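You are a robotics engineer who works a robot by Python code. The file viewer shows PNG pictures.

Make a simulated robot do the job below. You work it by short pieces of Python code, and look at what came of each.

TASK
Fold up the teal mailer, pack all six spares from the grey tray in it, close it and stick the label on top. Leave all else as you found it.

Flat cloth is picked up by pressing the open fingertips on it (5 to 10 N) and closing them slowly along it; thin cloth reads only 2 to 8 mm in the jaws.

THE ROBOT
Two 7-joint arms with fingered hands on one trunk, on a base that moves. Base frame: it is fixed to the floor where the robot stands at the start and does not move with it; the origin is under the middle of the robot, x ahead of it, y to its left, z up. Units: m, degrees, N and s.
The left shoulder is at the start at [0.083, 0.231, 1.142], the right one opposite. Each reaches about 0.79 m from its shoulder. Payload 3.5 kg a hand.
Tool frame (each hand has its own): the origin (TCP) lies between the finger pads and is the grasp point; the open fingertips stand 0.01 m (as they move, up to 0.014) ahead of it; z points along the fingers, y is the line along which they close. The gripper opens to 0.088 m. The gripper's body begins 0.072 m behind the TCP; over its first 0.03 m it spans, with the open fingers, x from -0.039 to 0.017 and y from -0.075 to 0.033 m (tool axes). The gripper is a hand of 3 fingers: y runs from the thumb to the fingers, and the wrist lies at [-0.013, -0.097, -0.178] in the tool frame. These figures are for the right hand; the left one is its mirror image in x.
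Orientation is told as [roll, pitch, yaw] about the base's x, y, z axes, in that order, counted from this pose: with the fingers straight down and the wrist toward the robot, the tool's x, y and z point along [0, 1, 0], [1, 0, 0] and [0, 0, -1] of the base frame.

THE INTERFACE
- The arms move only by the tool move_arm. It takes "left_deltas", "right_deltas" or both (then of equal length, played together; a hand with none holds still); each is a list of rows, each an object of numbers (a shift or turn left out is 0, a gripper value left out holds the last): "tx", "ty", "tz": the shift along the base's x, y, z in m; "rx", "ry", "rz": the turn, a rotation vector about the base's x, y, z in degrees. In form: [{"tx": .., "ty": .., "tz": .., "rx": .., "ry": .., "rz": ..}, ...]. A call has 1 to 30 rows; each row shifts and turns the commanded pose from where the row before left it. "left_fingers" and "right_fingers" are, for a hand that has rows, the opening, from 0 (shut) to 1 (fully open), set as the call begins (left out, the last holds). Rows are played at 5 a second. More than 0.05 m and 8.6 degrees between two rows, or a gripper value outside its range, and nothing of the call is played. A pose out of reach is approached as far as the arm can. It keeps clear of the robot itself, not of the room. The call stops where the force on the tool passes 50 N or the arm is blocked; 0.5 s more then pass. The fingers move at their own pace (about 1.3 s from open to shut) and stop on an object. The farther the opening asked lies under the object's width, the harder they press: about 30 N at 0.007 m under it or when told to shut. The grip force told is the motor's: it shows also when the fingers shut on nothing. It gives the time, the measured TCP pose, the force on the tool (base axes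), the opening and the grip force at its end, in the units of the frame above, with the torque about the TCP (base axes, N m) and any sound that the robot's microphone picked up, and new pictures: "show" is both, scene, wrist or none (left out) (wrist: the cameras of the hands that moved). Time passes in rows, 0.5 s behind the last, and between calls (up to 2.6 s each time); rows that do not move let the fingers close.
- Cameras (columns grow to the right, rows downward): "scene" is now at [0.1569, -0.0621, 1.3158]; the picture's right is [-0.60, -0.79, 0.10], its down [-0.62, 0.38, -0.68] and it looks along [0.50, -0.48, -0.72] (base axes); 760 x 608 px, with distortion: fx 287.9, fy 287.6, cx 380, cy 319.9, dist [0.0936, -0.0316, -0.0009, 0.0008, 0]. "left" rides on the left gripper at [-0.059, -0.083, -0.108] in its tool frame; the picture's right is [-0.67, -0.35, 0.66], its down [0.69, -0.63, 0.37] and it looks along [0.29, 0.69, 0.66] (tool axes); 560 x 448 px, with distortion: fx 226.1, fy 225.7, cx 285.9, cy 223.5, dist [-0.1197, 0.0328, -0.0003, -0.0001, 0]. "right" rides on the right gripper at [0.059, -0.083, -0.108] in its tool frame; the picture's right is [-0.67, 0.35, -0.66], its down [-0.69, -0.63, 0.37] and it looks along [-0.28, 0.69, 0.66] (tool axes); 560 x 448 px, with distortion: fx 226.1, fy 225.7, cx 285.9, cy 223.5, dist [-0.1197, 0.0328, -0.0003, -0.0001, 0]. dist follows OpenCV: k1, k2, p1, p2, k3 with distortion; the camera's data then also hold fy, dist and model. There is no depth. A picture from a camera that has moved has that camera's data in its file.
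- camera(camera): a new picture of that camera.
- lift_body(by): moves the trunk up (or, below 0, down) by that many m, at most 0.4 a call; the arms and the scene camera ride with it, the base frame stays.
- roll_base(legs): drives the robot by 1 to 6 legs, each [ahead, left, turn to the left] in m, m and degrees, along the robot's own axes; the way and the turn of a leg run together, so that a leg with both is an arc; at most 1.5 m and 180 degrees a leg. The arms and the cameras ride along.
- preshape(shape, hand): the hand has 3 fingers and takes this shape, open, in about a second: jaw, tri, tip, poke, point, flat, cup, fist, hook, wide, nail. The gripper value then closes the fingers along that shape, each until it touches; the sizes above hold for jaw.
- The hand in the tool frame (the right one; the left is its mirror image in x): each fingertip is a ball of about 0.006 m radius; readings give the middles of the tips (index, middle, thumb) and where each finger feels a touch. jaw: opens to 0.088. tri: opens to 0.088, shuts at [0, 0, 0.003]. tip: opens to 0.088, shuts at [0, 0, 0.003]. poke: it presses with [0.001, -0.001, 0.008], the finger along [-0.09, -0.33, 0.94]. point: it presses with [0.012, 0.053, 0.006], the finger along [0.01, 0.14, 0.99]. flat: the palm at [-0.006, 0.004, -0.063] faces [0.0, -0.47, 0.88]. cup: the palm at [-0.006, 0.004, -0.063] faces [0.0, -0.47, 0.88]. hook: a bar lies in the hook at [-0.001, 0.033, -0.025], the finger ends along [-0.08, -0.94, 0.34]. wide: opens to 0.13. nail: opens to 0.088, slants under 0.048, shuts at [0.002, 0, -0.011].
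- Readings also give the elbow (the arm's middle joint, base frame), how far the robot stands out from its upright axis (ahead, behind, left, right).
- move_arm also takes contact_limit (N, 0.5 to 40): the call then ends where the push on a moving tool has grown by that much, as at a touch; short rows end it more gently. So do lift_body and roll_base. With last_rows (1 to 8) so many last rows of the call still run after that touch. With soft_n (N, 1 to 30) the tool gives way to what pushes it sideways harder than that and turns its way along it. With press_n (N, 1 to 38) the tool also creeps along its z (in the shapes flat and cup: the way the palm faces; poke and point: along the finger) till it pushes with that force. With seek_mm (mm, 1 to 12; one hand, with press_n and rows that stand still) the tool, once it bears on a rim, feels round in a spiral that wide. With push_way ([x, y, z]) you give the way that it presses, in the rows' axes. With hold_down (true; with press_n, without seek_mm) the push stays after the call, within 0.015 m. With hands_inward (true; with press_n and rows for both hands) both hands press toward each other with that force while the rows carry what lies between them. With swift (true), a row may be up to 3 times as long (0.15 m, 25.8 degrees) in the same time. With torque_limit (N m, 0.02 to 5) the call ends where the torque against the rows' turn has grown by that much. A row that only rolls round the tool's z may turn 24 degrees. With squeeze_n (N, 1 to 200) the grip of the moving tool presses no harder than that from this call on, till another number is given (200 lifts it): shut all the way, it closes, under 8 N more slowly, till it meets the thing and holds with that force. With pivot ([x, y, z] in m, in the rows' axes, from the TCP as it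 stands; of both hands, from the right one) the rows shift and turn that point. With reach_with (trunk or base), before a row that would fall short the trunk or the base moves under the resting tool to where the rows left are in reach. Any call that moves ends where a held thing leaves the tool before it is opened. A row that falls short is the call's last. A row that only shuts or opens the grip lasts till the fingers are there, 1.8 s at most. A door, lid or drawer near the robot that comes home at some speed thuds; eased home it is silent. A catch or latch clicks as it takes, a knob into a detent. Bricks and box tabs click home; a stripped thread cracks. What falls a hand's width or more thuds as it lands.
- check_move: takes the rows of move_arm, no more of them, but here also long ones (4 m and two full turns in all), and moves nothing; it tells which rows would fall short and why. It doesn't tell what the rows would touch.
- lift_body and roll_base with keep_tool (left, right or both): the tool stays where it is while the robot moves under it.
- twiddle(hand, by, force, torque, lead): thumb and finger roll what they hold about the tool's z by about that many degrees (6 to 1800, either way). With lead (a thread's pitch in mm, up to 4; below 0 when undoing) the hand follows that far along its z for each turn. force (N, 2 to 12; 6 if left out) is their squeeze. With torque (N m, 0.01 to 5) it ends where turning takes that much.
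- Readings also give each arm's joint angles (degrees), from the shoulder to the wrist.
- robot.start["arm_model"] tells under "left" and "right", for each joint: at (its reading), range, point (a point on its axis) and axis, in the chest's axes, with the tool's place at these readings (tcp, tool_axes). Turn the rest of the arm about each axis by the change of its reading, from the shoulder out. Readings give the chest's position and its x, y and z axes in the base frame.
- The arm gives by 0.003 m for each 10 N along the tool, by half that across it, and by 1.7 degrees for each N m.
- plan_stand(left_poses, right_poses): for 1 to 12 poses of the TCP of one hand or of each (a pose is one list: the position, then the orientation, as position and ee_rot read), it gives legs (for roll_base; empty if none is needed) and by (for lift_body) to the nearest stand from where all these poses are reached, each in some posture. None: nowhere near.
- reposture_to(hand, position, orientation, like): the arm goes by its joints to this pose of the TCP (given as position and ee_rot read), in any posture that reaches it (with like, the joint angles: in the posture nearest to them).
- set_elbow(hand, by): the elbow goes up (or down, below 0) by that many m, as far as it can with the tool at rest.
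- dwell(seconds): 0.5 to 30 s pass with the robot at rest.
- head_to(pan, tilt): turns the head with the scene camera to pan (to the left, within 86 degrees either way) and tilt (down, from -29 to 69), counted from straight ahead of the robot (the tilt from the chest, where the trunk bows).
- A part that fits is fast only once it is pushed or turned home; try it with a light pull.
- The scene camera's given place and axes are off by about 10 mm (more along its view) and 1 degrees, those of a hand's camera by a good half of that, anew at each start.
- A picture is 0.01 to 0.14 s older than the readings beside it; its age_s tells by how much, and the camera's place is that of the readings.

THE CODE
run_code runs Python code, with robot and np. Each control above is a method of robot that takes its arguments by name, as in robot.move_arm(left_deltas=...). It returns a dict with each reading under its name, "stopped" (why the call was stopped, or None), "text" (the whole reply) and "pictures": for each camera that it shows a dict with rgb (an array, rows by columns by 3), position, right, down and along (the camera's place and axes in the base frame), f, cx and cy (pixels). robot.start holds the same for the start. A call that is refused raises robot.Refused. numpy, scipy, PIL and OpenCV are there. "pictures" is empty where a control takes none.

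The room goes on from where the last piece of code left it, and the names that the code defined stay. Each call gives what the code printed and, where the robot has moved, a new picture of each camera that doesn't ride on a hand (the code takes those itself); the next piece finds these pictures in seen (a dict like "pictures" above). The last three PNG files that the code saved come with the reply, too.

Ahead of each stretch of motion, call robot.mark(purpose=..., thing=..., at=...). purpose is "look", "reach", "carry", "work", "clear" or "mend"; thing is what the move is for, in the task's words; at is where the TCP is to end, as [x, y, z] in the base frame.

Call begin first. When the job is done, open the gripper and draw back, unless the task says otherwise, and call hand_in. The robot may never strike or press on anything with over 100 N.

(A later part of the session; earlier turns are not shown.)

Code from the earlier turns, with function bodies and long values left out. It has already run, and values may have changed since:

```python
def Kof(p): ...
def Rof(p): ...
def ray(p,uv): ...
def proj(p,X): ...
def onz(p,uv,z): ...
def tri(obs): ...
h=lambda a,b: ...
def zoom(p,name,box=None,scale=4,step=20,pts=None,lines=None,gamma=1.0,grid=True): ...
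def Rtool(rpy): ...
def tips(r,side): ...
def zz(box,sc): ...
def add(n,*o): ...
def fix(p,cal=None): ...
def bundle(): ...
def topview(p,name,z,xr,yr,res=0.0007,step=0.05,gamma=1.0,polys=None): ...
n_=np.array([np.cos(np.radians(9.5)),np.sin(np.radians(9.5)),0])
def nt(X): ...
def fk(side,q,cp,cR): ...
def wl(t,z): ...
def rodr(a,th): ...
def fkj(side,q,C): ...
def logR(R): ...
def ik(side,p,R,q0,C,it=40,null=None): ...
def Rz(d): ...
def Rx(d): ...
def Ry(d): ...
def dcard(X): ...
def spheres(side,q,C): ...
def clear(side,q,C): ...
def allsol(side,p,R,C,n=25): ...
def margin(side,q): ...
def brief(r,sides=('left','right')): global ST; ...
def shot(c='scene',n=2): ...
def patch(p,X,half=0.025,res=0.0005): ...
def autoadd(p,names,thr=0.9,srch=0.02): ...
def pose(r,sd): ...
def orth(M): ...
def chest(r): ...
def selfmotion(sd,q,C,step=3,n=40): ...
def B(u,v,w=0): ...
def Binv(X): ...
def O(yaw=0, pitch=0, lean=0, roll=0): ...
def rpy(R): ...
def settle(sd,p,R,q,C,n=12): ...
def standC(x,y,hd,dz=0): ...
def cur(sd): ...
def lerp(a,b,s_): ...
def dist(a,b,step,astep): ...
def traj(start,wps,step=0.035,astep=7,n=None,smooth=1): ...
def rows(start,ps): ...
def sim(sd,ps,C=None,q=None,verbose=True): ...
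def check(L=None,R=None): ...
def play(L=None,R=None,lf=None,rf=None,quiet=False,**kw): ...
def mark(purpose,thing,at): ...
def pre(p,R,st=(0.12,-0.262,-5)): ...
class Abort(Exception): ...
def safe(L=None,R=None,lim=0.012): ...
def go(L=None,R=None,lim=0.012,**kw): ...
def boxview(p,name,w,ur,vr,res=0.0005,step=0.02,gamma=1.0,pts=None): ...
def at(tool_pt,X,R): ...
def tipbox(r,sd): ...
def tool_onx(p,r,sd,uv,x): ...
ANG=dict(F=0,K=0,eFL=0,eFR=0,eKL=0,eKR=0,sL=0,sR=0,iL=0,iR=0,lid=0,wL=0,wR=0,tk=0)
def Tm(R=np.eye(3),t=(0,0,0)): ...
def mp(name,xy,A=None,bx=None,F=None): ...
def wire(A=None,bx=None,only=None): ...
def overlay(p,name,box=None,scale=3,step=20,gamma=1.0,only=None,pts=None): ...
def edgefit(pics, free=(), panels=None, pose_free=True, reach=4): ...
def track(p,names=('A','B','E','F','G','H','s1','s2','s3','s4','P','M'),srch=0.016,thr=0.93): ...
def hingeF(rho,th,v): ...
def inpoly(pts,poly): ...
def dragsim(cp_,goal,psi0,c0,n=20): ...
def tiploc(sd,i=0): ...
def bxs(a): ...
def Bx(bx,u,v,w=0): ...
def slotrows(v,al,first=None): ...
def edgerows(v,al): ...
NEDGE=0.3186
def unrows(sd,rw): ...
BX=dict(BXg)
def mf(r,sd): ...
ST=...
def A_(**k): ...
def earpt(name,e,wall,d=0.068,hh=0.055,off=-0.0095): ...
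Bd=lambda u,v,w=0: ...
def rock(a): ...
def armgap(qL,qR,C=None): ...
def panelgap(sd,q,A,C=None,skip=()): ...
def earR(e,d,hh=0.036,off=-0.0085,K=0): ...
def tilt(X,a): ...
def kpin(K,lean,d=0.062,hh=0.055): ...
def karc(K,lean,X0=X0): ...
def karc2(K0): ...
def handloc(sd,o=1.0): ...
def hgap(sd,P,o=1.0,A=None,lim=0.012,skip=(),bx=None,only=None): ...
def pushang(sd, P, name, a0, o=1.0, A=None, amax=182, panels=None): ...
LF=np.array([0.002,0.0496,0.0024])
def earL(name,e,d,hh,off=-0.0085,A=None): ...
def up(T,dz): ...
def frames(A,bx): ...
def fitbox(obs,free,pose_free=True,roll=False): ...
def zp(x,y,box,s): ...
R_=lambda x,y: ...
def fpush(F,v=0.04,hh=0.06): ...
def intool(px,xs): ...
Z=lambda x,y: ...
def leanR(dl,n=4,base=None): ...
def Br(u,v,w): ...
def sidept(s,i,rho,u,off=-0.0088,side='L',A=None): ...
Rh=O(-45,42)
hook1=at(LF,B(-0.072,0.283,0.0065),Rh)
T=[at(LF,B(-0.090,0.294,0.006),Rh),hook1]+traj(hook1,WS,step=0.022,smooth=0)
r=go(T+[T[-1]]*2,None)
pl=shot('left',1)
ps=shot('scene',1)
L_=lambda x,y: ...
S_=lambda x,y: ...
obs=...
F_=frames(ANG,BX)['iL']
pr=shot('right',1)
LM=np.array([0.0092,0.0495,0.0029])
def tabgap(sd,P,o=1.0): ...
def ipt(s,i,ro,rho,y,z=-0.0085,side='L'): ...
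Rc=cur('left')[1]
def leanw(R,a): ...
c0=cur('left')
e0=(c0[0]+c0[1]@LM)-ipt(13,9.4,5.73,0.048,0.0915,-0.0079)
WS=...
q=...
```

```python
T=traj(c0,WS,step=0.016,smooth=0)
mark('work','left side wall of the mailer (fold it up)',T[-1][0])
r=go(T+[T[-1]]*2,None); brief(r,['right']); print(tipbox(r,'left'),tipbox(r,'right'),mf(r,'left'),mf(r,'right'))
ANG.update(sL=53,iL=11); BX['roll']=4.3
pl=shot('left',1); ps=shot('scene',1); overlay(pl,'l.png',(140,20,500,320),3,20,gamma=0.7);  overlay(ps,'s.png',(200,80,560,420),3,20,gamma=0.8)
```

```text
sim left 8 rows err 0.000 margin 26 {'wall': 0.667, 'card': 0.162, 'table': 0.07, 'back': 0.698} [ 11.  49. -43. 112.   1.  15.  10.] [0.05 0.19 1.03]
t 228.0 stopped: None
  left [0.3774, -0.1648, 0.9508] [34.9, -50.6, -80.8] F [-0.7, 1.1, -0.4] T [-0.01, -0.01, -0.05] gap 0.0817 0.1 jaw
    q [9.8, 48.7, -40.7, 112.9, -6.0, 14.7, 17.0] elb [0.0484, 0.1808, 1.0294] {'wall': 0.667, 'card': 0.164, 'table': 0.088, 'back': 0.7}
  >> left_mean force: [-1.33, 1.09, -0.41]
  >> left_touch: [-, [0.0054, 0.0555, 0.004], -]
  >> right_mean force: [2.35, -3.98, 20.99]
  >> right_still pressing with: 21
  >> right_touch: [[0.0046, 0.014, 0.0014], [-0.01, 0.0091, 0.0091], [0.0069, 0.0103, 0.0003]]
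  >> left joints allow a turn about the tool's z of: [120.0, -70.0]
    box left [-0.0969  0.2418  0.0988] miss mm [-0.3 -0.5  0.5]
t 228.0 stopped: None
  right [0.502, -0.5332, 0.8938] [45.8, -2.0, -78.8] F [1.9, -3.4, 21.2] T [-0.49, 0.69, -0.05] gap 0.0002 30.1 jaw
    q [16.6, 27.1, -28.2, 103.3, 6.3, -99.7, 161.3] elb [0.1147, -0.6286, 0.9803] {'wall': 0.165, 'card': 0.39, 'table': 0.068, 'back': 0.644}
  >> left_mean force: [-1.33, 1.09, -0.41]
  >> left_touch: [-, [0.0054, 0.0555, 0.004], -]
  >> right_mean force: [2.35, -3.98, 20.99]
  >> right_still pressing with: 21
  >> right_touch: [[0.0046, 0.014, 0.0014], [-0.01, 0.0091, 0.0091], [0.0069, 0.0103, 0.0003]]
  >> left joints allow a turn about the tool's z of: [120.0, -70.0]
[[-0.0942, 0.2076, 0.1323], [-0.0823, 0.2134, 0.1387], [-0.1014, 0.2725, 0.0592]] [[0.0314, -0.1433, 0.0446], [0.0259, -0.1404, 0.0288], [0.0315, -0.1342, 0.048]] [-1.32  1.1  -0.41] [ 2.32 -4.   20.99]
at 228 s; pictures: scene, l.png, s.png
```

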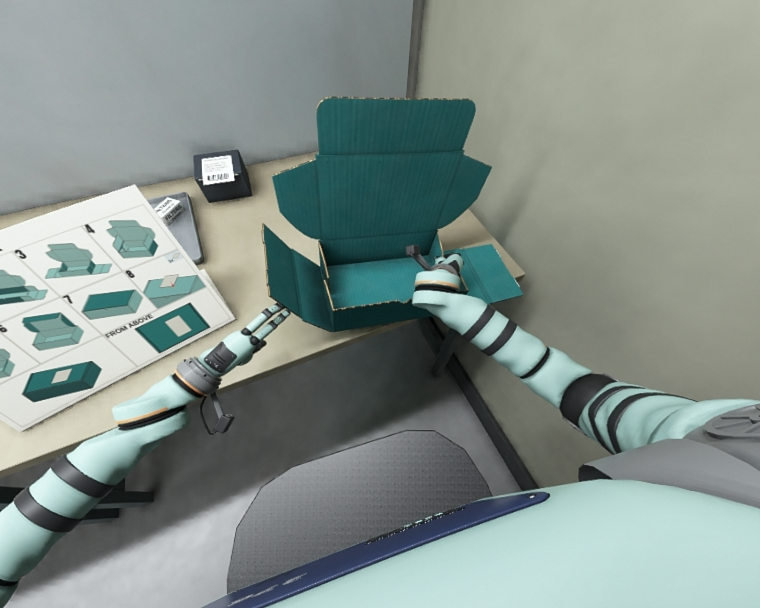

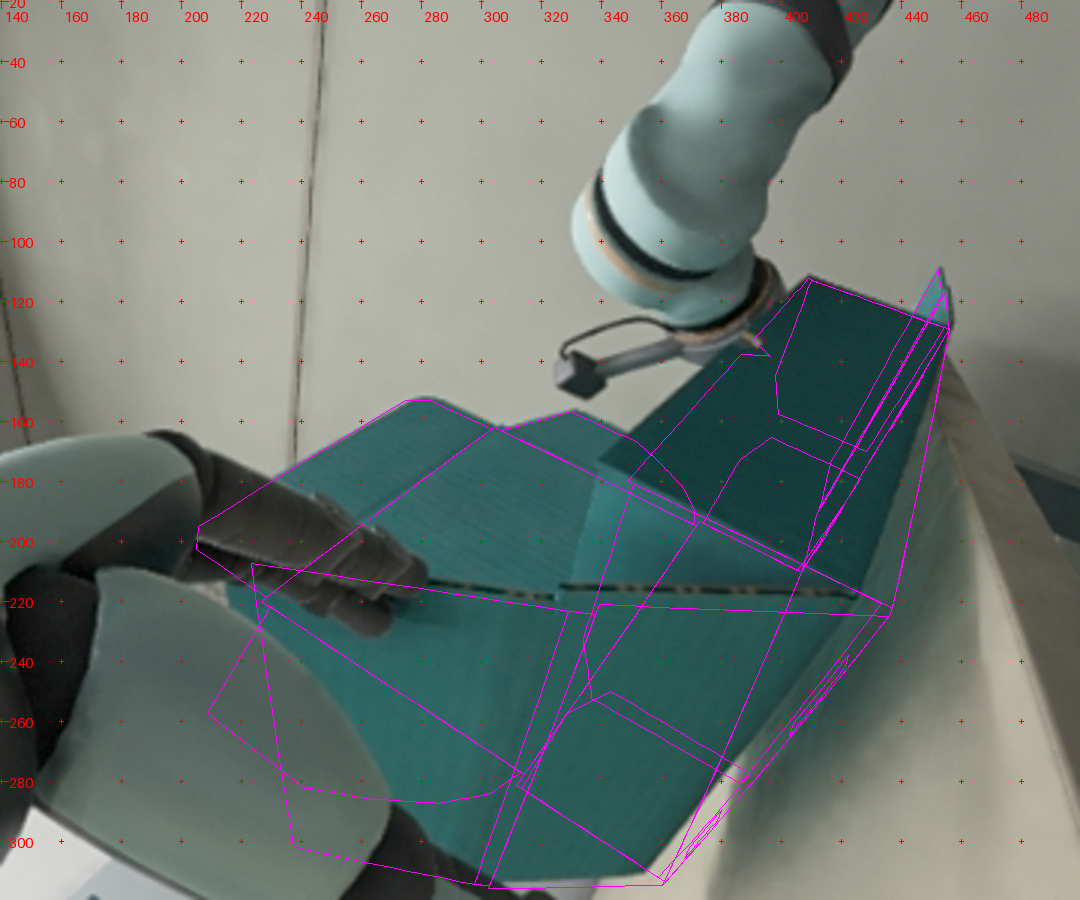

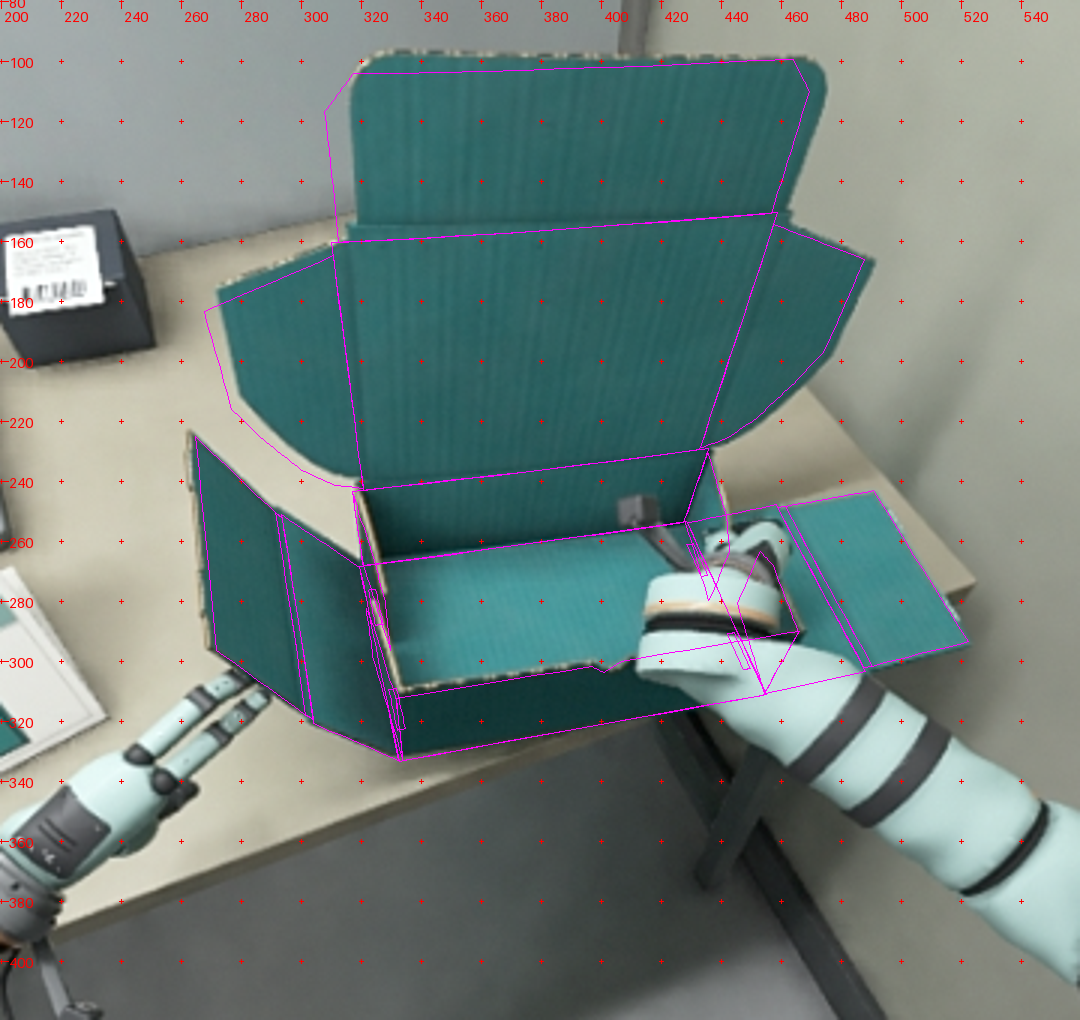

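```python
L_=lambda x,y: zp(x,y,(140,20),3); S_=lambda x,y: zp(x,y,(200,80),3)
obs=[(ps,'iL',(0.082,0.0853),S_(210,650)),(ps,'iL',(0.082,-0.0853),S_(190,431)),(ps,'wL',(0.074,-0.146),S_(217,290)),(ps,'wR',(0.074,0.146),S_(875,261)),(ps,'F',(0.0815,-0.1397),S_(401,690)),(ps,'iR',(0.082,-0.0853),S_(969,645)),(ps,'iR',(0.082,0.0853),S_(873,490)),
(pl,'F',(0.0815,-0.1397),L_(596,459)),(pl,'F',(0,-0.1397),L_(859,595)),(pl,'F',(0.0815,0.1397),L_(808,275)),(pl,'sL',(0.0825,0.0915),L_(558,586)),(pl,'sL',(0,-0.0915),L_(646,872))]
fitbox(obs,['sL','iL','F'],roll=True)
c0=cur('left'); F_=frames(ANG,BX)['iL']; print(((tips(ST,'left')-F_[:3,3])@F_[:3,:3]).round(4))
WS=[at(LM,ipt(s,i,ro,rho,y,-0.0088),O(yaw,p,l)) for s,i,ro,rho,y,yaw,p,l in ((60,11,6,0.049,0.074,-66,40,24),(70,11,5.7,0.051,0.063,-70,38,21),(80,12,5.4,0.053,0.052,-75,35,18),(89,14,5,0.055,0.042,-80,32,15))]
q=ST['left_joint angles']
for P in WS:
    q=sim('left',[P],q=q,verbose=False); print(Binv(P[0]+P[1]@LM).round(3),tabgap('left',P),round(margin('left',q)),{k:round(float(v),3) for k,v in clear('left',q,chest(ST)).items()},q.round(0))
print(hgap('left',WS[-1],A=A_(sL=89,iL=14),bx=dict(BX,roll=5),lim=0.02))
T=traj(c0,WS,step=0.018,smooth=0)
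r=go(T+[T[-1]]*2,None); brief(r,['right']); print(tipbox(r,'left'),tipbox(r,'right'),mf(r,'left'),mf(r,'right'))
ANG.update(sL=89,iL=14); BX['roll']=5
pl=shot('left',1); ps=shot('scene',1); overlay(pl,'l.png',(140,20,560,400),2.5,20,gamma=0.7);  overlay(ps,'s.png',(200,80,560,420),3,20,gamma=0.8)
```

```text
{'sL': 50.1, 'iL': 11.3, 'F': 89.3} {'c': array([ 0.4749, -0.4053,  0.852 ]), 'psi': np.float64(0.4014), 'roll': np.float64(6.4337)} nt [ 0.401 -0.478  0.852] res [2.6 1.8 1.  0.7 0.5 0.5 0.7 1.8 2.2 0.7 1.8 0.9]
[[ 0.0302  0.093  -0.0068]
 [ 0.0383  0.0812 -0.0098]
 [-0.0131  0.1003 -0.0945]]
[-0.074  0.196  0.158] (0.0802, 'thumb0') 32 {'wall': 0.654, 'card': 0.155, 'table': 0.099, 'back': 0.669} [ 27.  57. -53. 112.  -3.  15.  25.]
[-0.063  0.174  0.166] (0.0929, 'thumb0') 32 {'wall': 0.632, 'card': 0.157, 'table': 0.115, 'back': 0.653} [ 39.  59. -62. 112.  -0.  11.  33.]
[-0.052  0.149  0.17 ] (0.1034, 'thumb0') 34 {'wall': 0.606, 'card': 0.156, 'table': 0.132, 'back': 0.635} [ 54.  59. -74. 110.   2.  10.  40.]
[-0.042  0.126  0.169] (0.1092, 'thumb0') 39 {'wall': 0.58, 'card': 0.152, 'table': 0.148, 'back': 0.615} [ 68.  56. -86. 105.   3.  12.  47.]
{'iL': (-2.9, 'index0')}
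sim left 8 rows err 0.000 margin 31 {'wall': 0.58, 'card': 0.152, 'table': 0.094, 'back': 0.615} [ 68.  56. -86. 105.   3.  12.  47.] [0.24 0.16 1.2 ]
t 230.2 stopped: None
  left [0.4216, -0.2369, 0.9916] [17.8, -33.6, -89.6] F [-6.1, 4.9, 1.7] T [-0.18, -0.12, -0.19] gap 0.0797 0.0 jaw
    q [67.7, 56.2, -85.5, 105.2, 1.9, 12.7, 47.6] elb [0.2369, 0.164, 1.1971] {'wall': 0.583, 'card': 0.151, 'table': 0.147, 'back': 0.614}
  >> left_mean force: [-5.1, 4.81, 1.97]
  >> left_touch: [[-0.0027, 0.0504, 0.0083], [0.0068, 0.0483, 0.0108], -]
  >> right_mean force: [6.1, -4.06, 20.64]
  >> right_still pressing with: 21
  >> right_touch: [[0.0062, 0.0158, 0.003], [-0.0105, 0.0078, 0.0091], [0.0084, 0.0119, -0.001]]
  >> left joints allow a turn about the tool's z of: [230.0, -130.0]
    box left [-0.0521  0.1687  0.1396] miss mm [-0.2  1.9 -2.2]
t 230.2 stopped: None
  right [0.5034, -0.5322, 0.8941] [45.3, -2.3, -79.4] F [5.9, -4.3, 20.2] T [-0.67, 0.89, -0.3] gap 0.0002 29.6 jaw
    q [16.9, 26.5, -27.9, 102.8, 6.3, -100.6, 161.3] elb [0.1167, -0.6239, 0.9767] {'wall': 0.169, 'card': 0.388, 'table': 0.068, 'back': 0.641}
  >> left_mean force: [-5.1, 4.81, 1.97]
  >> left_touch: [[-0.0027, 0.0504, 0.0083], [0.0068, 0.0483, 0.0108], -]
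  >> right_mean force: [6.1, -4.06, 20.64]
  >> right_still pressing with: 21
  >> right_touch: [[0.0062, 0.0158, 0.003], [-0.0105, 0.0078, 0.0091], [0.0084, 0.0119, -0.001]]
  >> left joints allow a turn about the tool's z of: [230.0, -130.0]
[[-0.0573, 0.1287, 0.1581], [-0.041, 0.1298, 0.1639], [-0.0522, 0.21, 0.1108]] [[0.0348, -0.1431, 0.0445], [0.0276, -0.1387, 0.0286], [0.0357, -0.1347, 0.0499]] [-5.07  4.85  1.97] [ 6.07 -4.1  20.64]
at 231 s; pictures: scene, l.png, s.png
```

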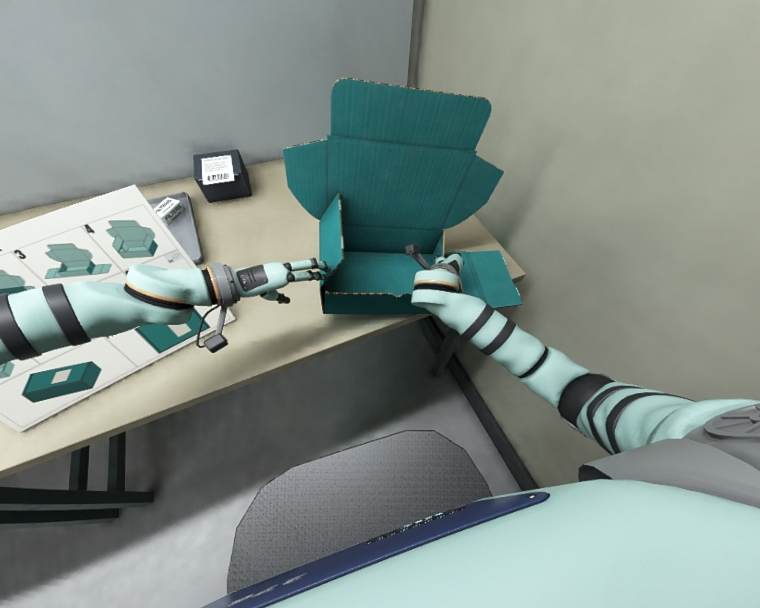

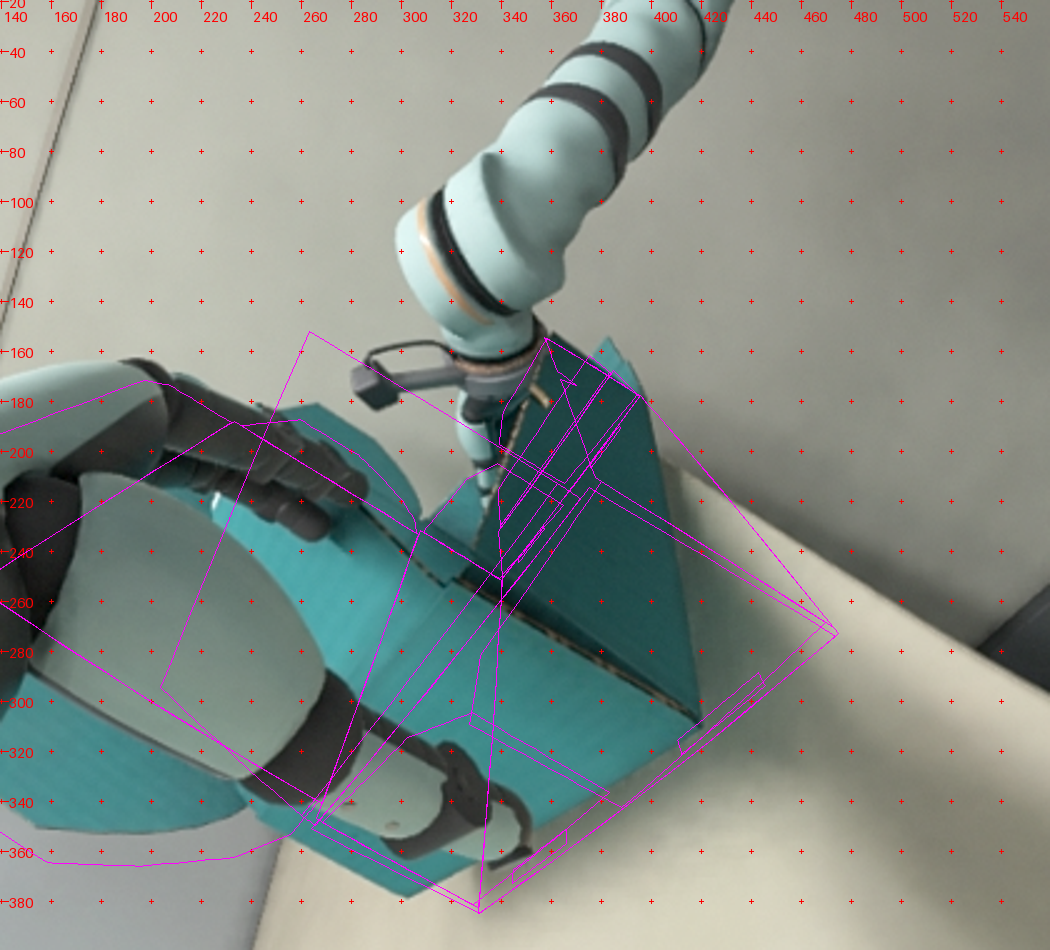

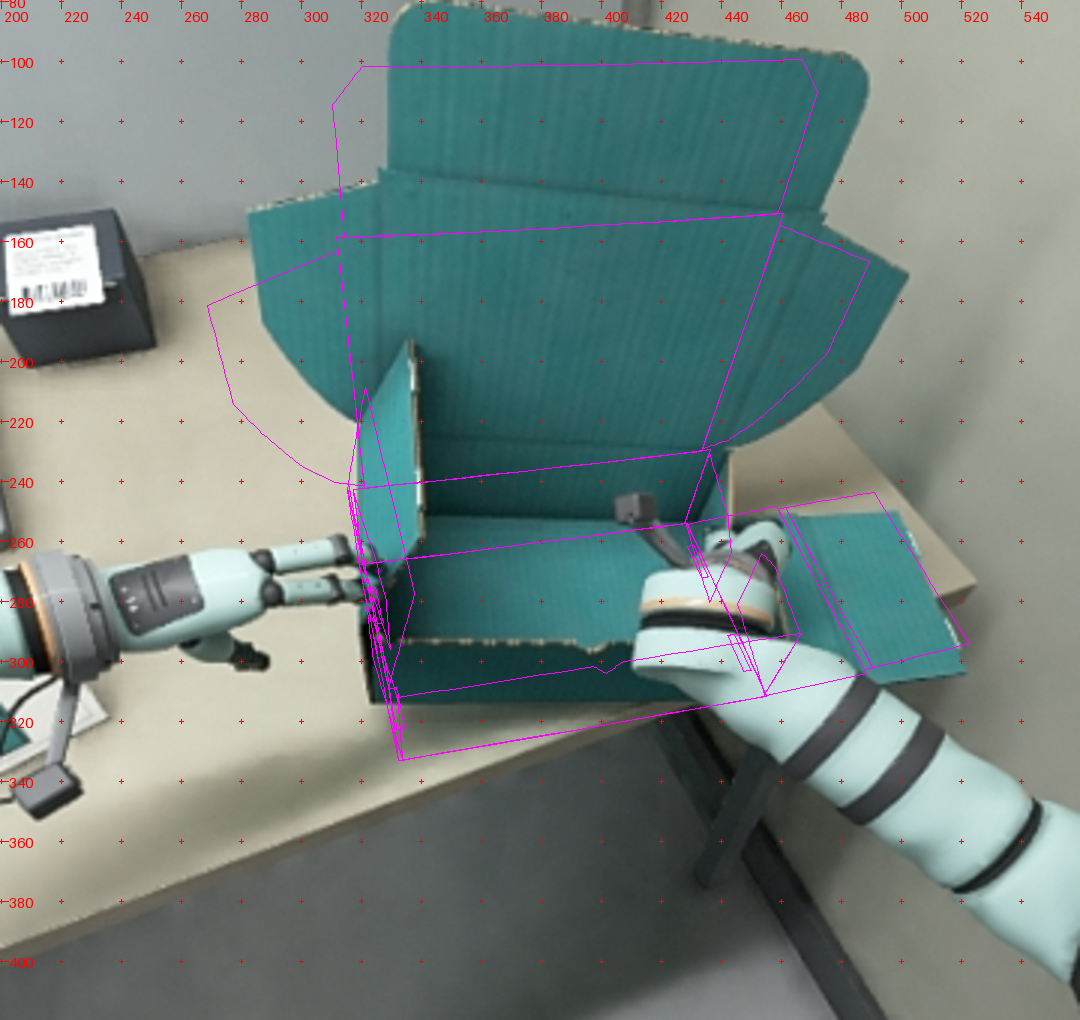

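```python
L_=lambda x,y: zp(x,y,(140,20),2.5); S_=lambda x,y: zp(x,y,(200,80),3)
pr=shot('right',1)
obs=[(ps,'iL',(0.082,0.0853),S_(423,541)),(ps,'iL',(0.082,-0.0853),S_(411,341)),(ps,'wL',(0.074,-0.146),S_(248,213)),(ps,'wR',(0.074,0.146),S_(908,274)),(ps,'F',(0,-0.1397),S_(373,702)),(ps,'iR',(0.082,-0.0853),S_(965,673)),(ps,'iR',(0.082,0.0853),S_(897,512)),(ps,'K',(0.0825,-0.1397),S_(731,449)),
(pl,'F',(0,-0.1397),L_(701,722)),(pl,'F',(0.0815,0.1397),L_(554,333)),(pl,'sL',(0.0825,0.0915),L_(455,580)),(pl,'sL',(0,-0.0915),L_(409,896))]
BX['psi']=-8; BX['roll']=8
fitbox(obs,['sL','iL','F','K'],roll=True)
F_=frames(ANG,BX)['iL']; print(((tips(ST,'left')-F_[:3,3])@F_[:3,:3]).round(4)); print(tipbox(ST,'left'),tipbox(ST,'right'))
overlay(pl,'l.png',(140,20,560,400),2.5,20,gamma=0.7);  overlay(ps,'s.png',(200,60,560,420),3,20,gamma=0.8); overlay(pr,'r.png',(160,140,560,448),2.7,20,gamma=0.7)
```

```text
{'sL': 88.3, 'iL': 24.8, 'F': 86.5, 'K': 90.6} {'c': array([ 0.4936, -0.4042,  0.852 ]), 'psi': np.float64(-8.03), 'roll': np.float64(8.4344)} nt [ 0.42  -0.48   0.852] res [1.8 1.4 1.2 0.2 1.  0.7 0.4 0.1 0.7 0.6 0.6 0.8]
[[ 0.0299  0.094  -0.0044]
 [ 0.0331  0.078  -0.0104]
 [-0.0529  0.1009 -0.0488]]
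[[-0.094, 0.1153, 0.1581], [-0.078, 0.1187, 0.1639], [-0.1009, 0.1964, 0.1108]] [[0.037, -0.1401, 0.0445], [0.0292, -0.1368, 0.0286], [0.0366, -0.1317, 0.0499]]
at 231 s; pictures: l.png, s.png, r.png
```

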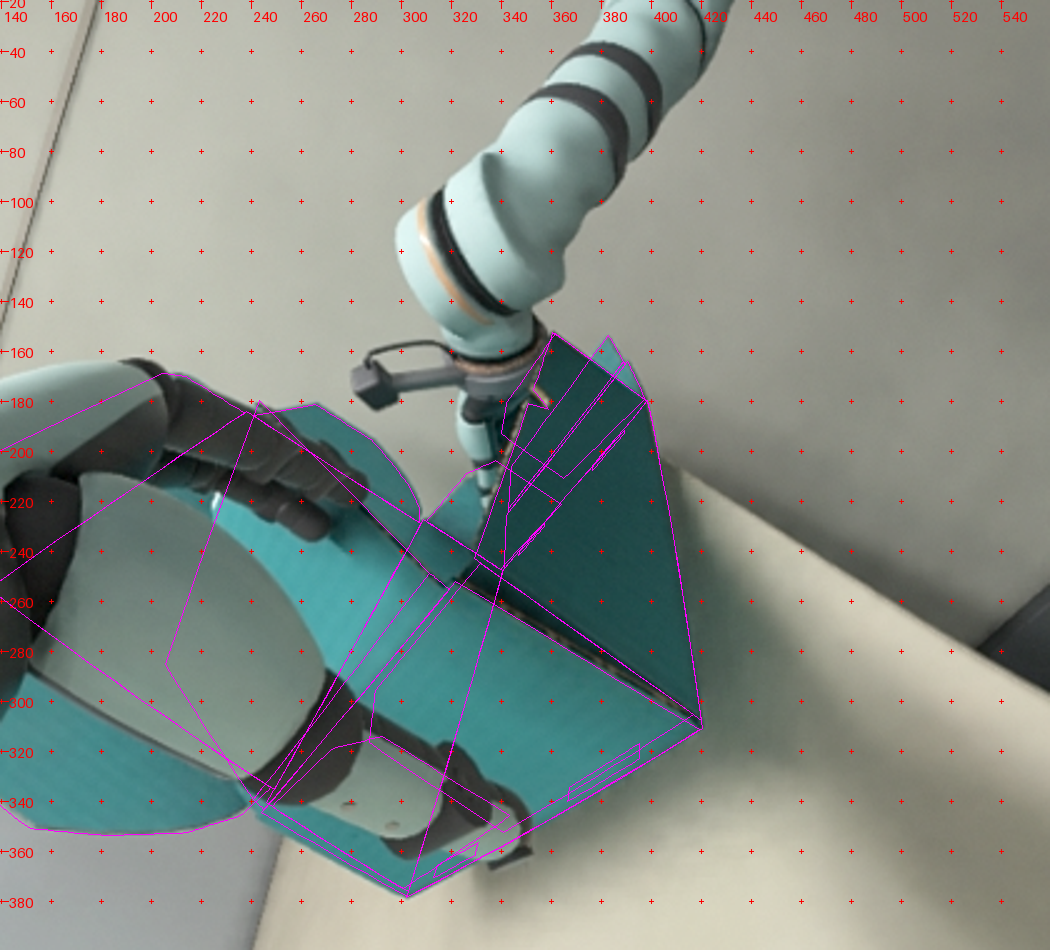

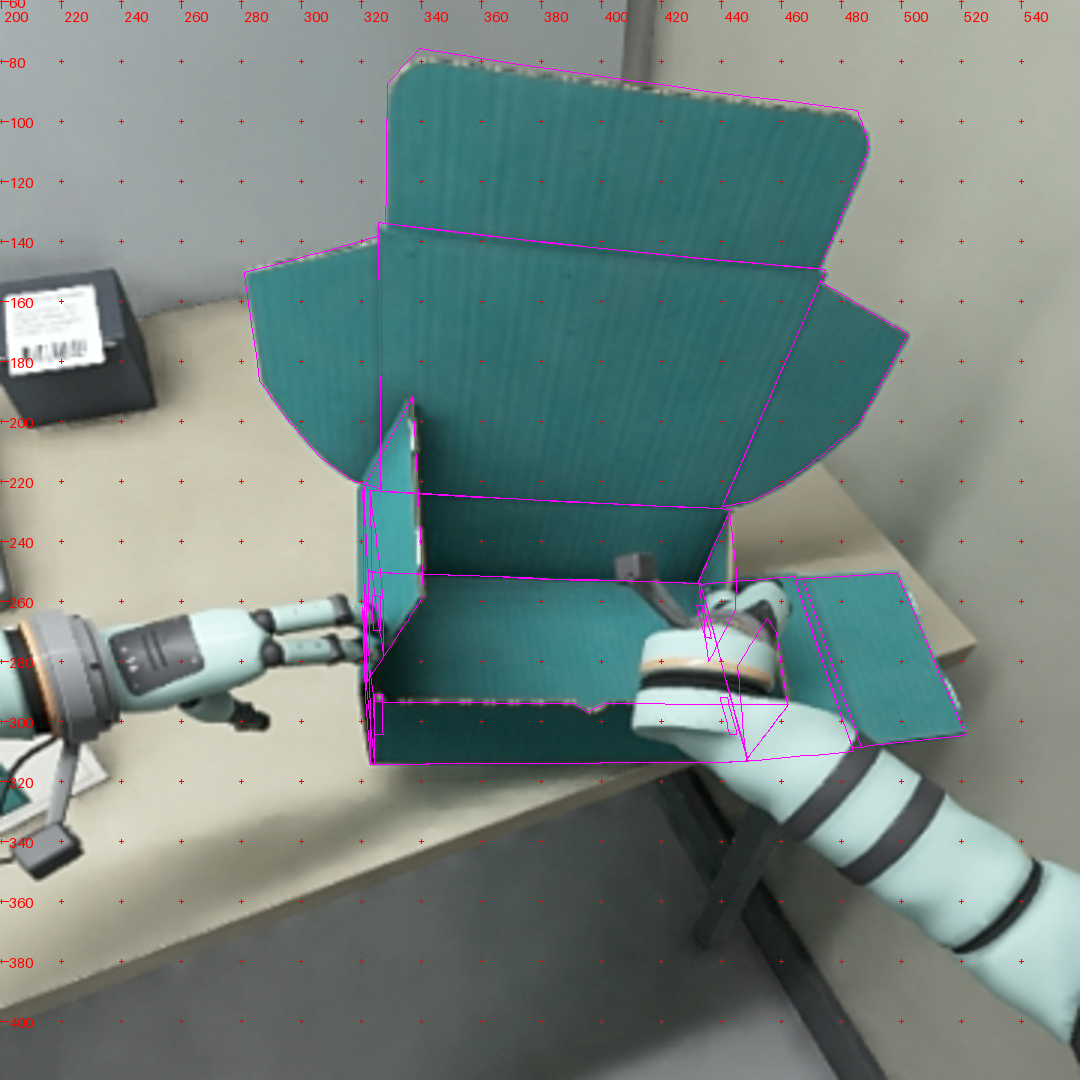

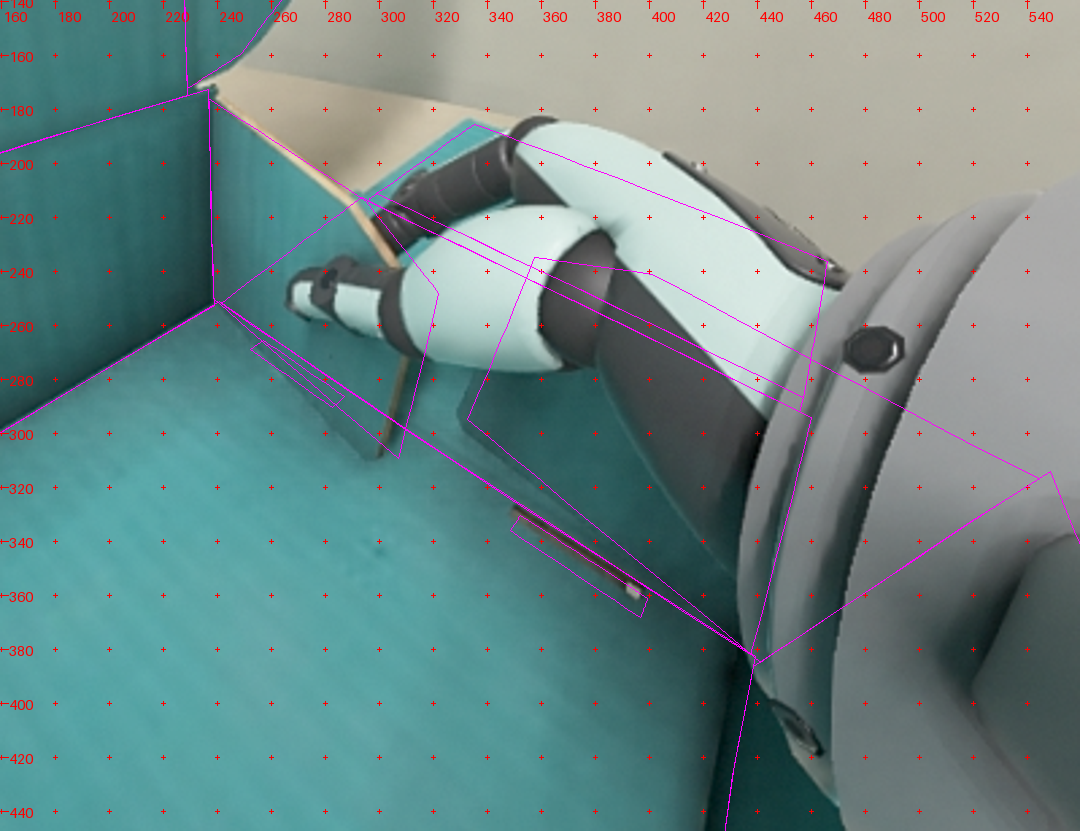

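```python
LI=np.array([-0.0056,0.0497,0.0019])
c0=cur('left'); print(((np.array([c0[0]+c0[1]@x for x in (LI,LM)])-F_[:3,3])@F_[:3,:3]).round(4))
ST_=[(88.5,27,8.3,0.034,0.0805,-84,30,6),(89,36,7.7,0.038,0.0815,-93,28,-3),(90,50,6.7,0.044,0.081,-94,25,-4),(90.5,65,5.5,0.05,0.080,-94,21,-4),(91,80,4,0.055,0.079,-93,17,-4)]
WS=[at(LM,ipt(s,i,ro,rho,y,-0.009),O(yaw,p,l)) for s,i,ro,rho,y,yaw,p,l in ST_]
q=ST['left_joint angles']
for P,x in zip(WS,ST_):
    q=sim('left',[P],q=q,verbose=False); Fi=frames(A_(sL=x[0],iL=x[1]),dict(BX,roll=x[2]))['iL']
    print(Binv(P[0]+P[1]@LM).round(3),((P[0]+P[1]@LI-Fi[:3,3])@Fi[:3,:3]).round(4),round(margin('left',q)),round(clear('left',q,chest(ST))['card'],3),q.round(0),armgap(q,ST['right_joint angles'])[0],hgap('left',P,A=A_(sL=x[0],iL=x[1]),bx=dict(BX,roll=x[2]),lim=0.015))
    print('   R hand vs inner wall',hgap('right',cur('right'),0.05,A=A_(sL=x[0],iL=x[1]),bx=dict(BX,roll=x[2]),lim=0.05,only=['iL']))
```

```text
[[ 0.0367  0.0931 -0.0048]
 [ 0.037   0.0791 -0.0099]]
[-0.081  0.116  0.163] [ 0.0342  0.0953 -0.0077] 48 0.114 [ 81.  51. -99.  92.  -5.  36.  54.] 0.201 {'iL': (0.9, 'middle0')}
   R hand vs inner wall {}
[-0.081  0.108  0.16 ] [ 0.0386  0.0962 -0.011 ] 45 0.088 [  85.   43. -102.   79.  -15.   56.   59.] 0.193 {'iL': (0.9, 'middle0')}
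   R hand vs inner wall {}
[-0.081  0.095  0.153] [ 0.044   0.0956 -0.0114] 46 0.096 [  85.   41. -101.   77.  -20.   56.   64.] 0.177 {'iL': (1.0, 'middle0')}
   R hand vs inner wall {}
[-0.08   0.084  0.14 ] [ 0.0495  0.0946 -0.0113] 46 0.108 [  86.   39. -101.   76.  -25.   53.   70.] 0.16 {'iL': (1.0, 'middle0')}
   R hand vs inner wall {}
[-0.079  0.076  0.121] [ 0.0543  0.0937 -0.0111] 47 0.118 [  86.   36. -100.   76.  -30.   50.   77.] 0.146 {'iL': (1.0, 'middle0')}
   R hand vs inner wall {}
at 231 s; pictures: none, as the robot has not moved
```

```python
T=traj(c0,WS[:3],step=0.015,astep=6,smooth=0)
mark('work','left inner wall of the mailer (roll it over)',WS[-1][0])
r=go(T+[T[-1]]*2,None); brief(r,['right']); print(tipbox(r,'left'),tipbox(r,'right'),mf(r,'left'),mf(r,'right'))
ANG.update(sL=90,iL=50); BX['roll']=6.7
pl=shot('left',1); ps=shot('scene',1); overlay(pl,'l.png',(140,20,560,400),2.5,20,gamma=0.7);  overlay(ps,'s.png',(200,60,560,420),3,20,gamma=0.8)
```

```text
sim left 8 rows err 0.000 margin 44 {'wall': 0.552, 'card': 0.089, 'table': 0.152, 'back': 0.524} [ 76.  41. -86.  77. -39.  59.  75.] [0.28 0.09 1.2 ]
t 233.4 stopped: None
  left [0.4282, -0.2521, 0.9893] [-4.1, -25.1, -100.1] F [1.1, 2.5, 2.8] T [-0.21, -0.02, 0.04] gap 0.0797 0.1 jaw
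    q [89.7, 40.4, -107.8, 77.8, -11.1, 55.1, 59.0] elb [0.3023, 0.067, 1.2599] {'wall': 0.553, 'card': 0.097, 'table': 0.163, 'back': 0.524}
  >> left_mean force: [1.33, 3.88, 2.42]
  >> left_touch: [-, [0.0113, 0.0531, 0.0091], -]
  >> right_mean force: [2.15, -2.22, 19.92]
  >> right_still pressing with: 21
  >> right_touch: [[0.0059, 0.0153, 0.0032], [-0.0094, 0.0074, 0.0095], [0.0079, 0.012, -0.0005]]
  >> left joints allow a turn about the tool's z of: [360.0, -200.0]
    box left [-0.086   0.1415  0.1373] miss mm [ 2.1 -0.6  2.3]
t 233.4 stopped: None
  right [0.5011, -0.532, 0.8947] [45.3, -2.2, -78.7] F [1.7, -2.2, 20.3] T [-0.61, 0.8, 0.04] gap 0.0002 30.1 jaw
    q [16.6, 27.0, -28.2, 103.4, 6.3, -100.0, 161.1] elb [0.1161, -0.6249, 0.9786] {'wall': 0.167, 'card': 0.387, 'table': 0.068, 'back': 0.642}
  >> left_mean force: [1.33, 3.88, 2.42]
  >> left_touch: [-, [0.0113, 0.0531, 0.0091], -]
  >> right_mean force: [2.15, -2.22, 19.92]
  >> right_still pressing with: 21
  >> right_touch: [[0.0059, 0.0153, 0.0032], [-0.0094, 0.0074, 0.0095], [0.0079, 0.012, -0.0005]]
  >> left joints allow a turn about the tool's z of: [360.0, -200.0]
[[-0.0921, 0.0964, 0.1566], [-0.0791, 0.094, 0.1549], [-0.085, 0.1866, 0.115]] [[0.0349, -0.1401, 0.0451], [0.0268, -0.1371, 0.0292], [0.0344, -0.1317, 0.0504]] [0.77 4.03 2.42] [ 2.44 -1.9  19.92]
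at 234 s; pictures: scene, l.png, s.png
```

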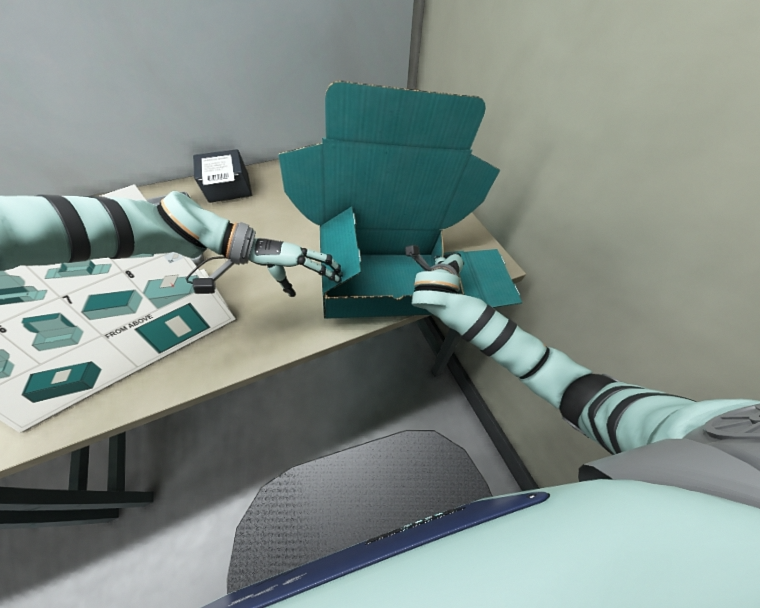

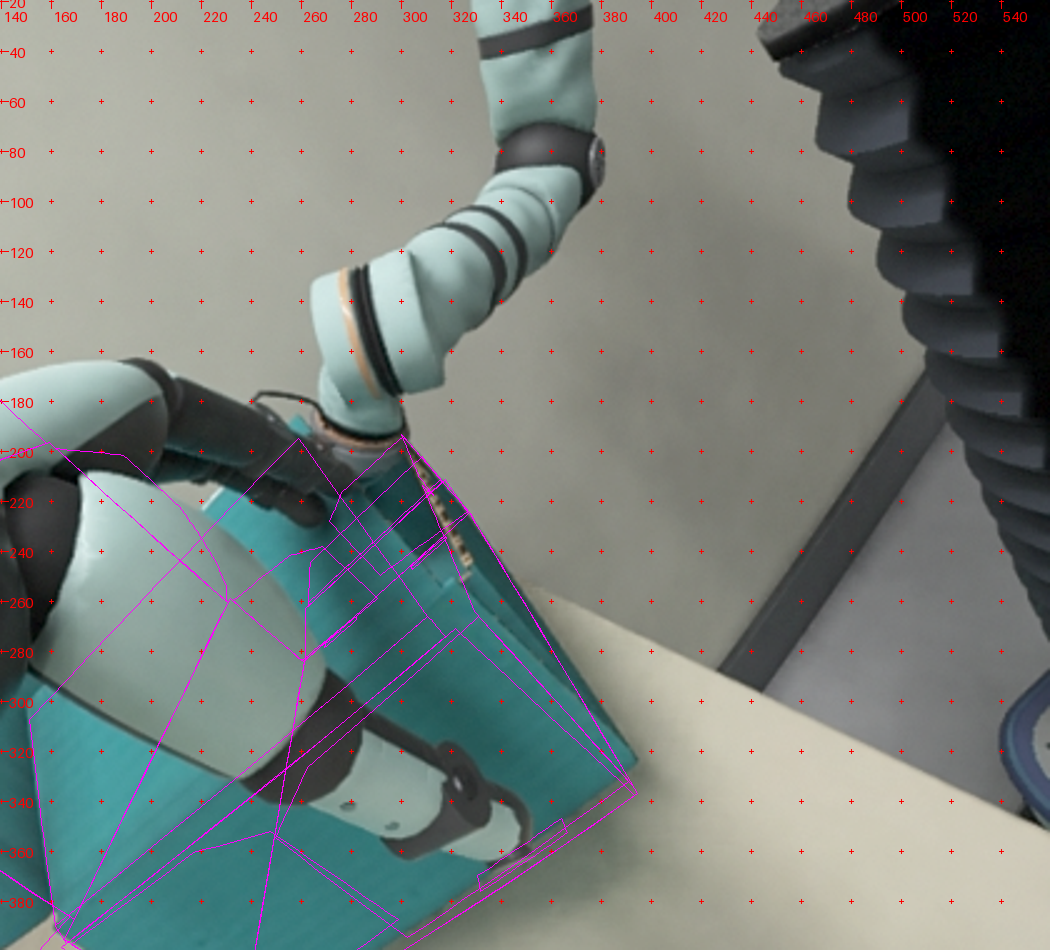

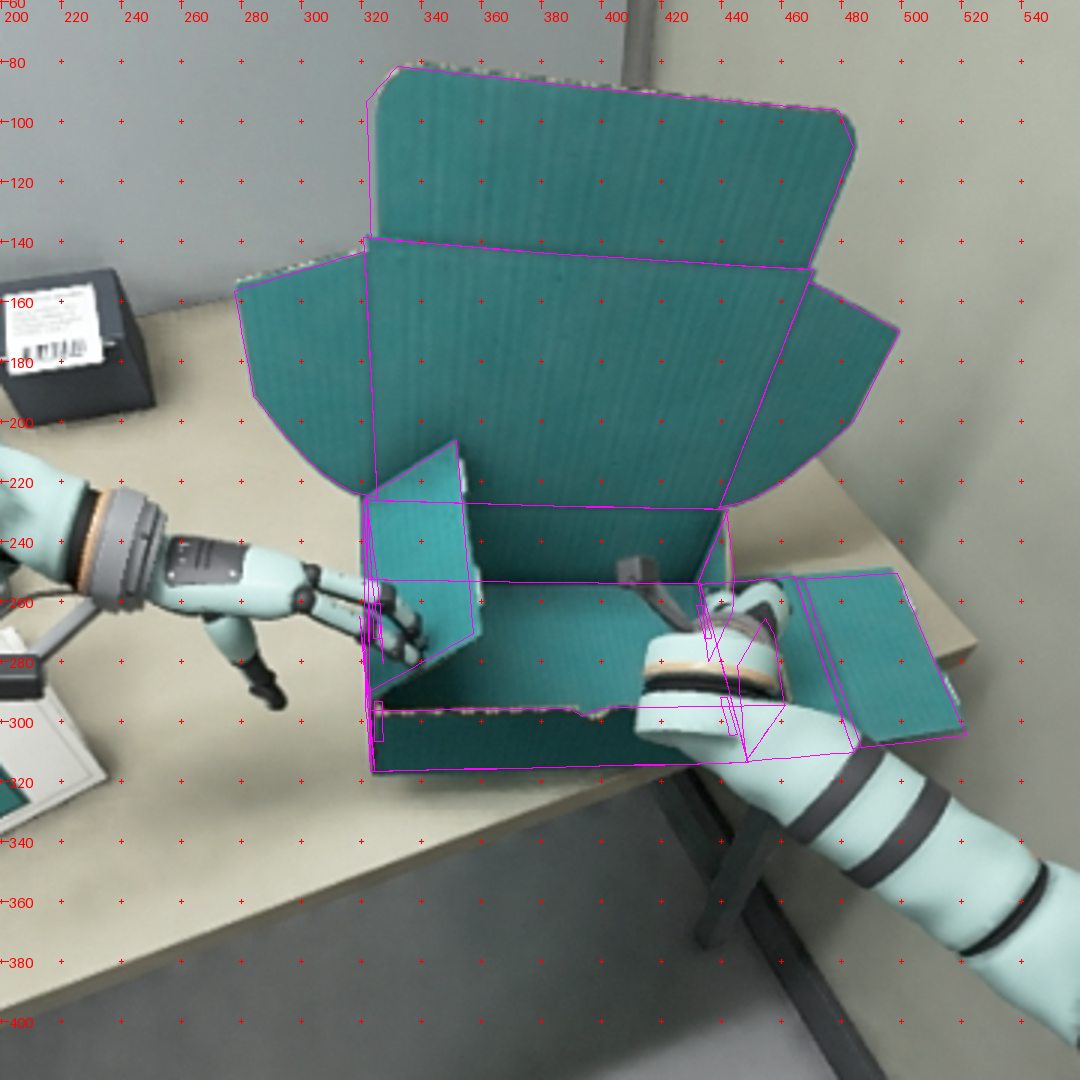

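```python
L_=lambda x,y: zp(x,y,(140,20),2.5); S_=lambda x,y: zp(x,y,(200,60),3)
obs=[(ps,'iL',(0.082,0.0853),S_(481,635)),(ps,'iL',(0.082,-0.0853),S_(459,439)),(ps,'wL',(0.074,-0.146),S_(237,282)),(ps,'wR',(0.074,0.146),S_(899,329)),(ps,'F',(0,-0.1397),S_(374,774)),(ps,'iR',(0.082,-0.0853),S_(965,732)),(ps,'iR',(0.082,0.0853),S_(891,569)),(ps,'F',(0.0815,-0.1397),S_(378,712)),
(pl,'F',(0,-0.1397),L_(637,761)),(pl,'sL',(0.0825,0.0915),L_(456,577))]
fitbox(obs,['sL','iL','F','K'],roll=True)
c0=cur('left'); F_=frames(ANG,BX)['iL']; print(((tips(ST,'left')-F_[:3,3])@F_[:3,:3]).round(4)); print(tipbox(ST,'left'))
WS=[at(LM,B(u,v,w),O(yaw,p,l)) for u,v,w,yaw,p,l in ((-0.074,0.084,0.138,-93,22,-4),(-0.072,0.079,0.119,-92,18,-4),(-0.070,0.079,0.100,-91,14,-3))]
for P in WS: print(hgap('left',P,A=A_(sL=90,iL=88),bx=dict(BX,roll=0),lim=0.025),hgap('left',P,A=A_(sL=90,iL=110),bx=dict(BX,roll=7),lim=0.025))
T=traj(c0,WS,step=0.012,astep=6,smooth=0)
r=go(T+[T[-1]]*2,None); brief(r,['right']); print(tipbox(r,'left'),tipbox(r,'right'),mf(r,'left'),mf(r,'right'))
ANG.update(sL=90,iL=88); BX['roll']=0
pl=shot('left',1); ps=shot('scene',1); overlay(pl,'l.png',(140,20,560,400),2.5,20,gamma=0.7);  overlay(ps,'s.png',(200,60,560,420),3,20,gamma=0.8)
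```

```text
{'sL': 91.1, 'iL': 48.1, 'F': 87.1, 'K': 89.8} {'c': array([ 0.4895, -0.4019,  0.852 ]), 'psi': np.float64(-6.5158), 'roll': np.float64(8.3016)} nt [ 0.416 -0.477  0.852] res [1.3 0.3 0.8 0.4 0.7 0.2 0.5 1.  2.4 1.8]
[[ 0.0362  0.0852 -0.0103]
 [ 0.0376  0.0722 -0.0076]
 [-0.062   0.0757 -0.0237]]
[[-0.0852, 0.0969, 0.1566], [-0.0722, 0.0942, 0.1549], [-0.0757, 0.1869, 0.115]]
{} {'F': (23.7, 'index0')}
{'sL': (23.8, 'thumb0'), 'tL': (24.0, 'thumb0'), 'iL': (21.4, 'middle0')} {'F': (8.8, 'index0'), 'iL': (11.6, 'middle0')}
{'F': (16.8, 'index0'), 'sL': (23.4, 'thumb10'), 'tL': (23.6, 'thumb10'), 'iL': (2.4, 'middle0')} {'F': (5.1, 'index10'), 'tL': (20.7, 'middle40'), 'iL': (-5.3, 'middle0')}
sim left 7 rows err 0.000 margin 41 {'wall': 0.525, 'card': 0.103, 'table': 0.125, 'back': 0.53} [ 82.  37. -97.  79. -40.  44.  87.] [0.3  0.06 1.22]
t 237.8 stopped: None
  left [0.4267, -0.268, 0.9425] [-3.3, -14.0, -96.5] F [-0.5, 0.9, 2.6] T [-0.1, -0.03, -0.05] gap 0.0798 0.0 jaw
    q [93.0, 34.4, -114.4, 78.9, -10.7, 41.1, 69.3] elb [0.3083, 0.0319, 1.2657] {'wall': 0.526, 'card': 0.121, 'table': 0.126, 'back': 0.547}
  >> left_mean force: [-0.46, 0.91, 2.28]
  >> left_touch: [-, [0.0119, 0.0541, 0.0094], -]
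  >> right_mean force: [0.72, -0.38, 19.53]
  >> right_still pressing with: 21
  >> right_touch: [[0.0051, 0.0141, 0.0028], [-0.0106, 0.0102, 0.0094], [0.008, 0.0106, -0.0013]]
  >> left joints allow a turn about the tool's z of: [360.0, -190.0]
    box left [-0.0776  0.1259  0.0905] miss mm [ 1.  -2.1 -0.8]
t 237.8 stopped: None
  right [0.5014, -0.5321, 0.8936] [45.3, -2.9, -78.6] F [0.6, -0.6, 20.0] T [-0.95, 0.66, 0.06] gap 0.0002 29.5 jaw
    q [16.6, 27.0, -28.6, 103.0, 5.6, -99.9, 161.2] elb [0.1136, -0.6282, 0.9788] {'wall': 0.167, 'card': 0.386, 'table': 0.066, 'back': 0.644}
  >> left_mean force: [-0.46, 0.91, 2.28]
  >> left_touch: [-, [0.0119, 0.0541, 0.0094], -]
  >> right_mean force: [0.72, -0.38, 19.53]
  >> right_still pressing with: 21
  >> right_touch: [[0.0051, 0.0141, 0.0028], [-0.0106, 0.0102, 0.0094], [0.008, 0.0106, -0.0013]]
  >> left joints allow a turn about the tool's z of: [360.0, -190.0]
[[-0.082, 0.0777, 0.1006], [-0.0685, 0.0761, 0.1], [-0.0782, 0.1744, 0.0773]] [[0.0357, -0.1431, 0.0433], [0.0277, -0.1405, 0.0281], [0.0338, -0.1321, 0.0476]] [-0.56  0.85  2.28] [ 0.76 -0.3  19.53]
at 238 s; pictures: scene, l.png, s.png
```

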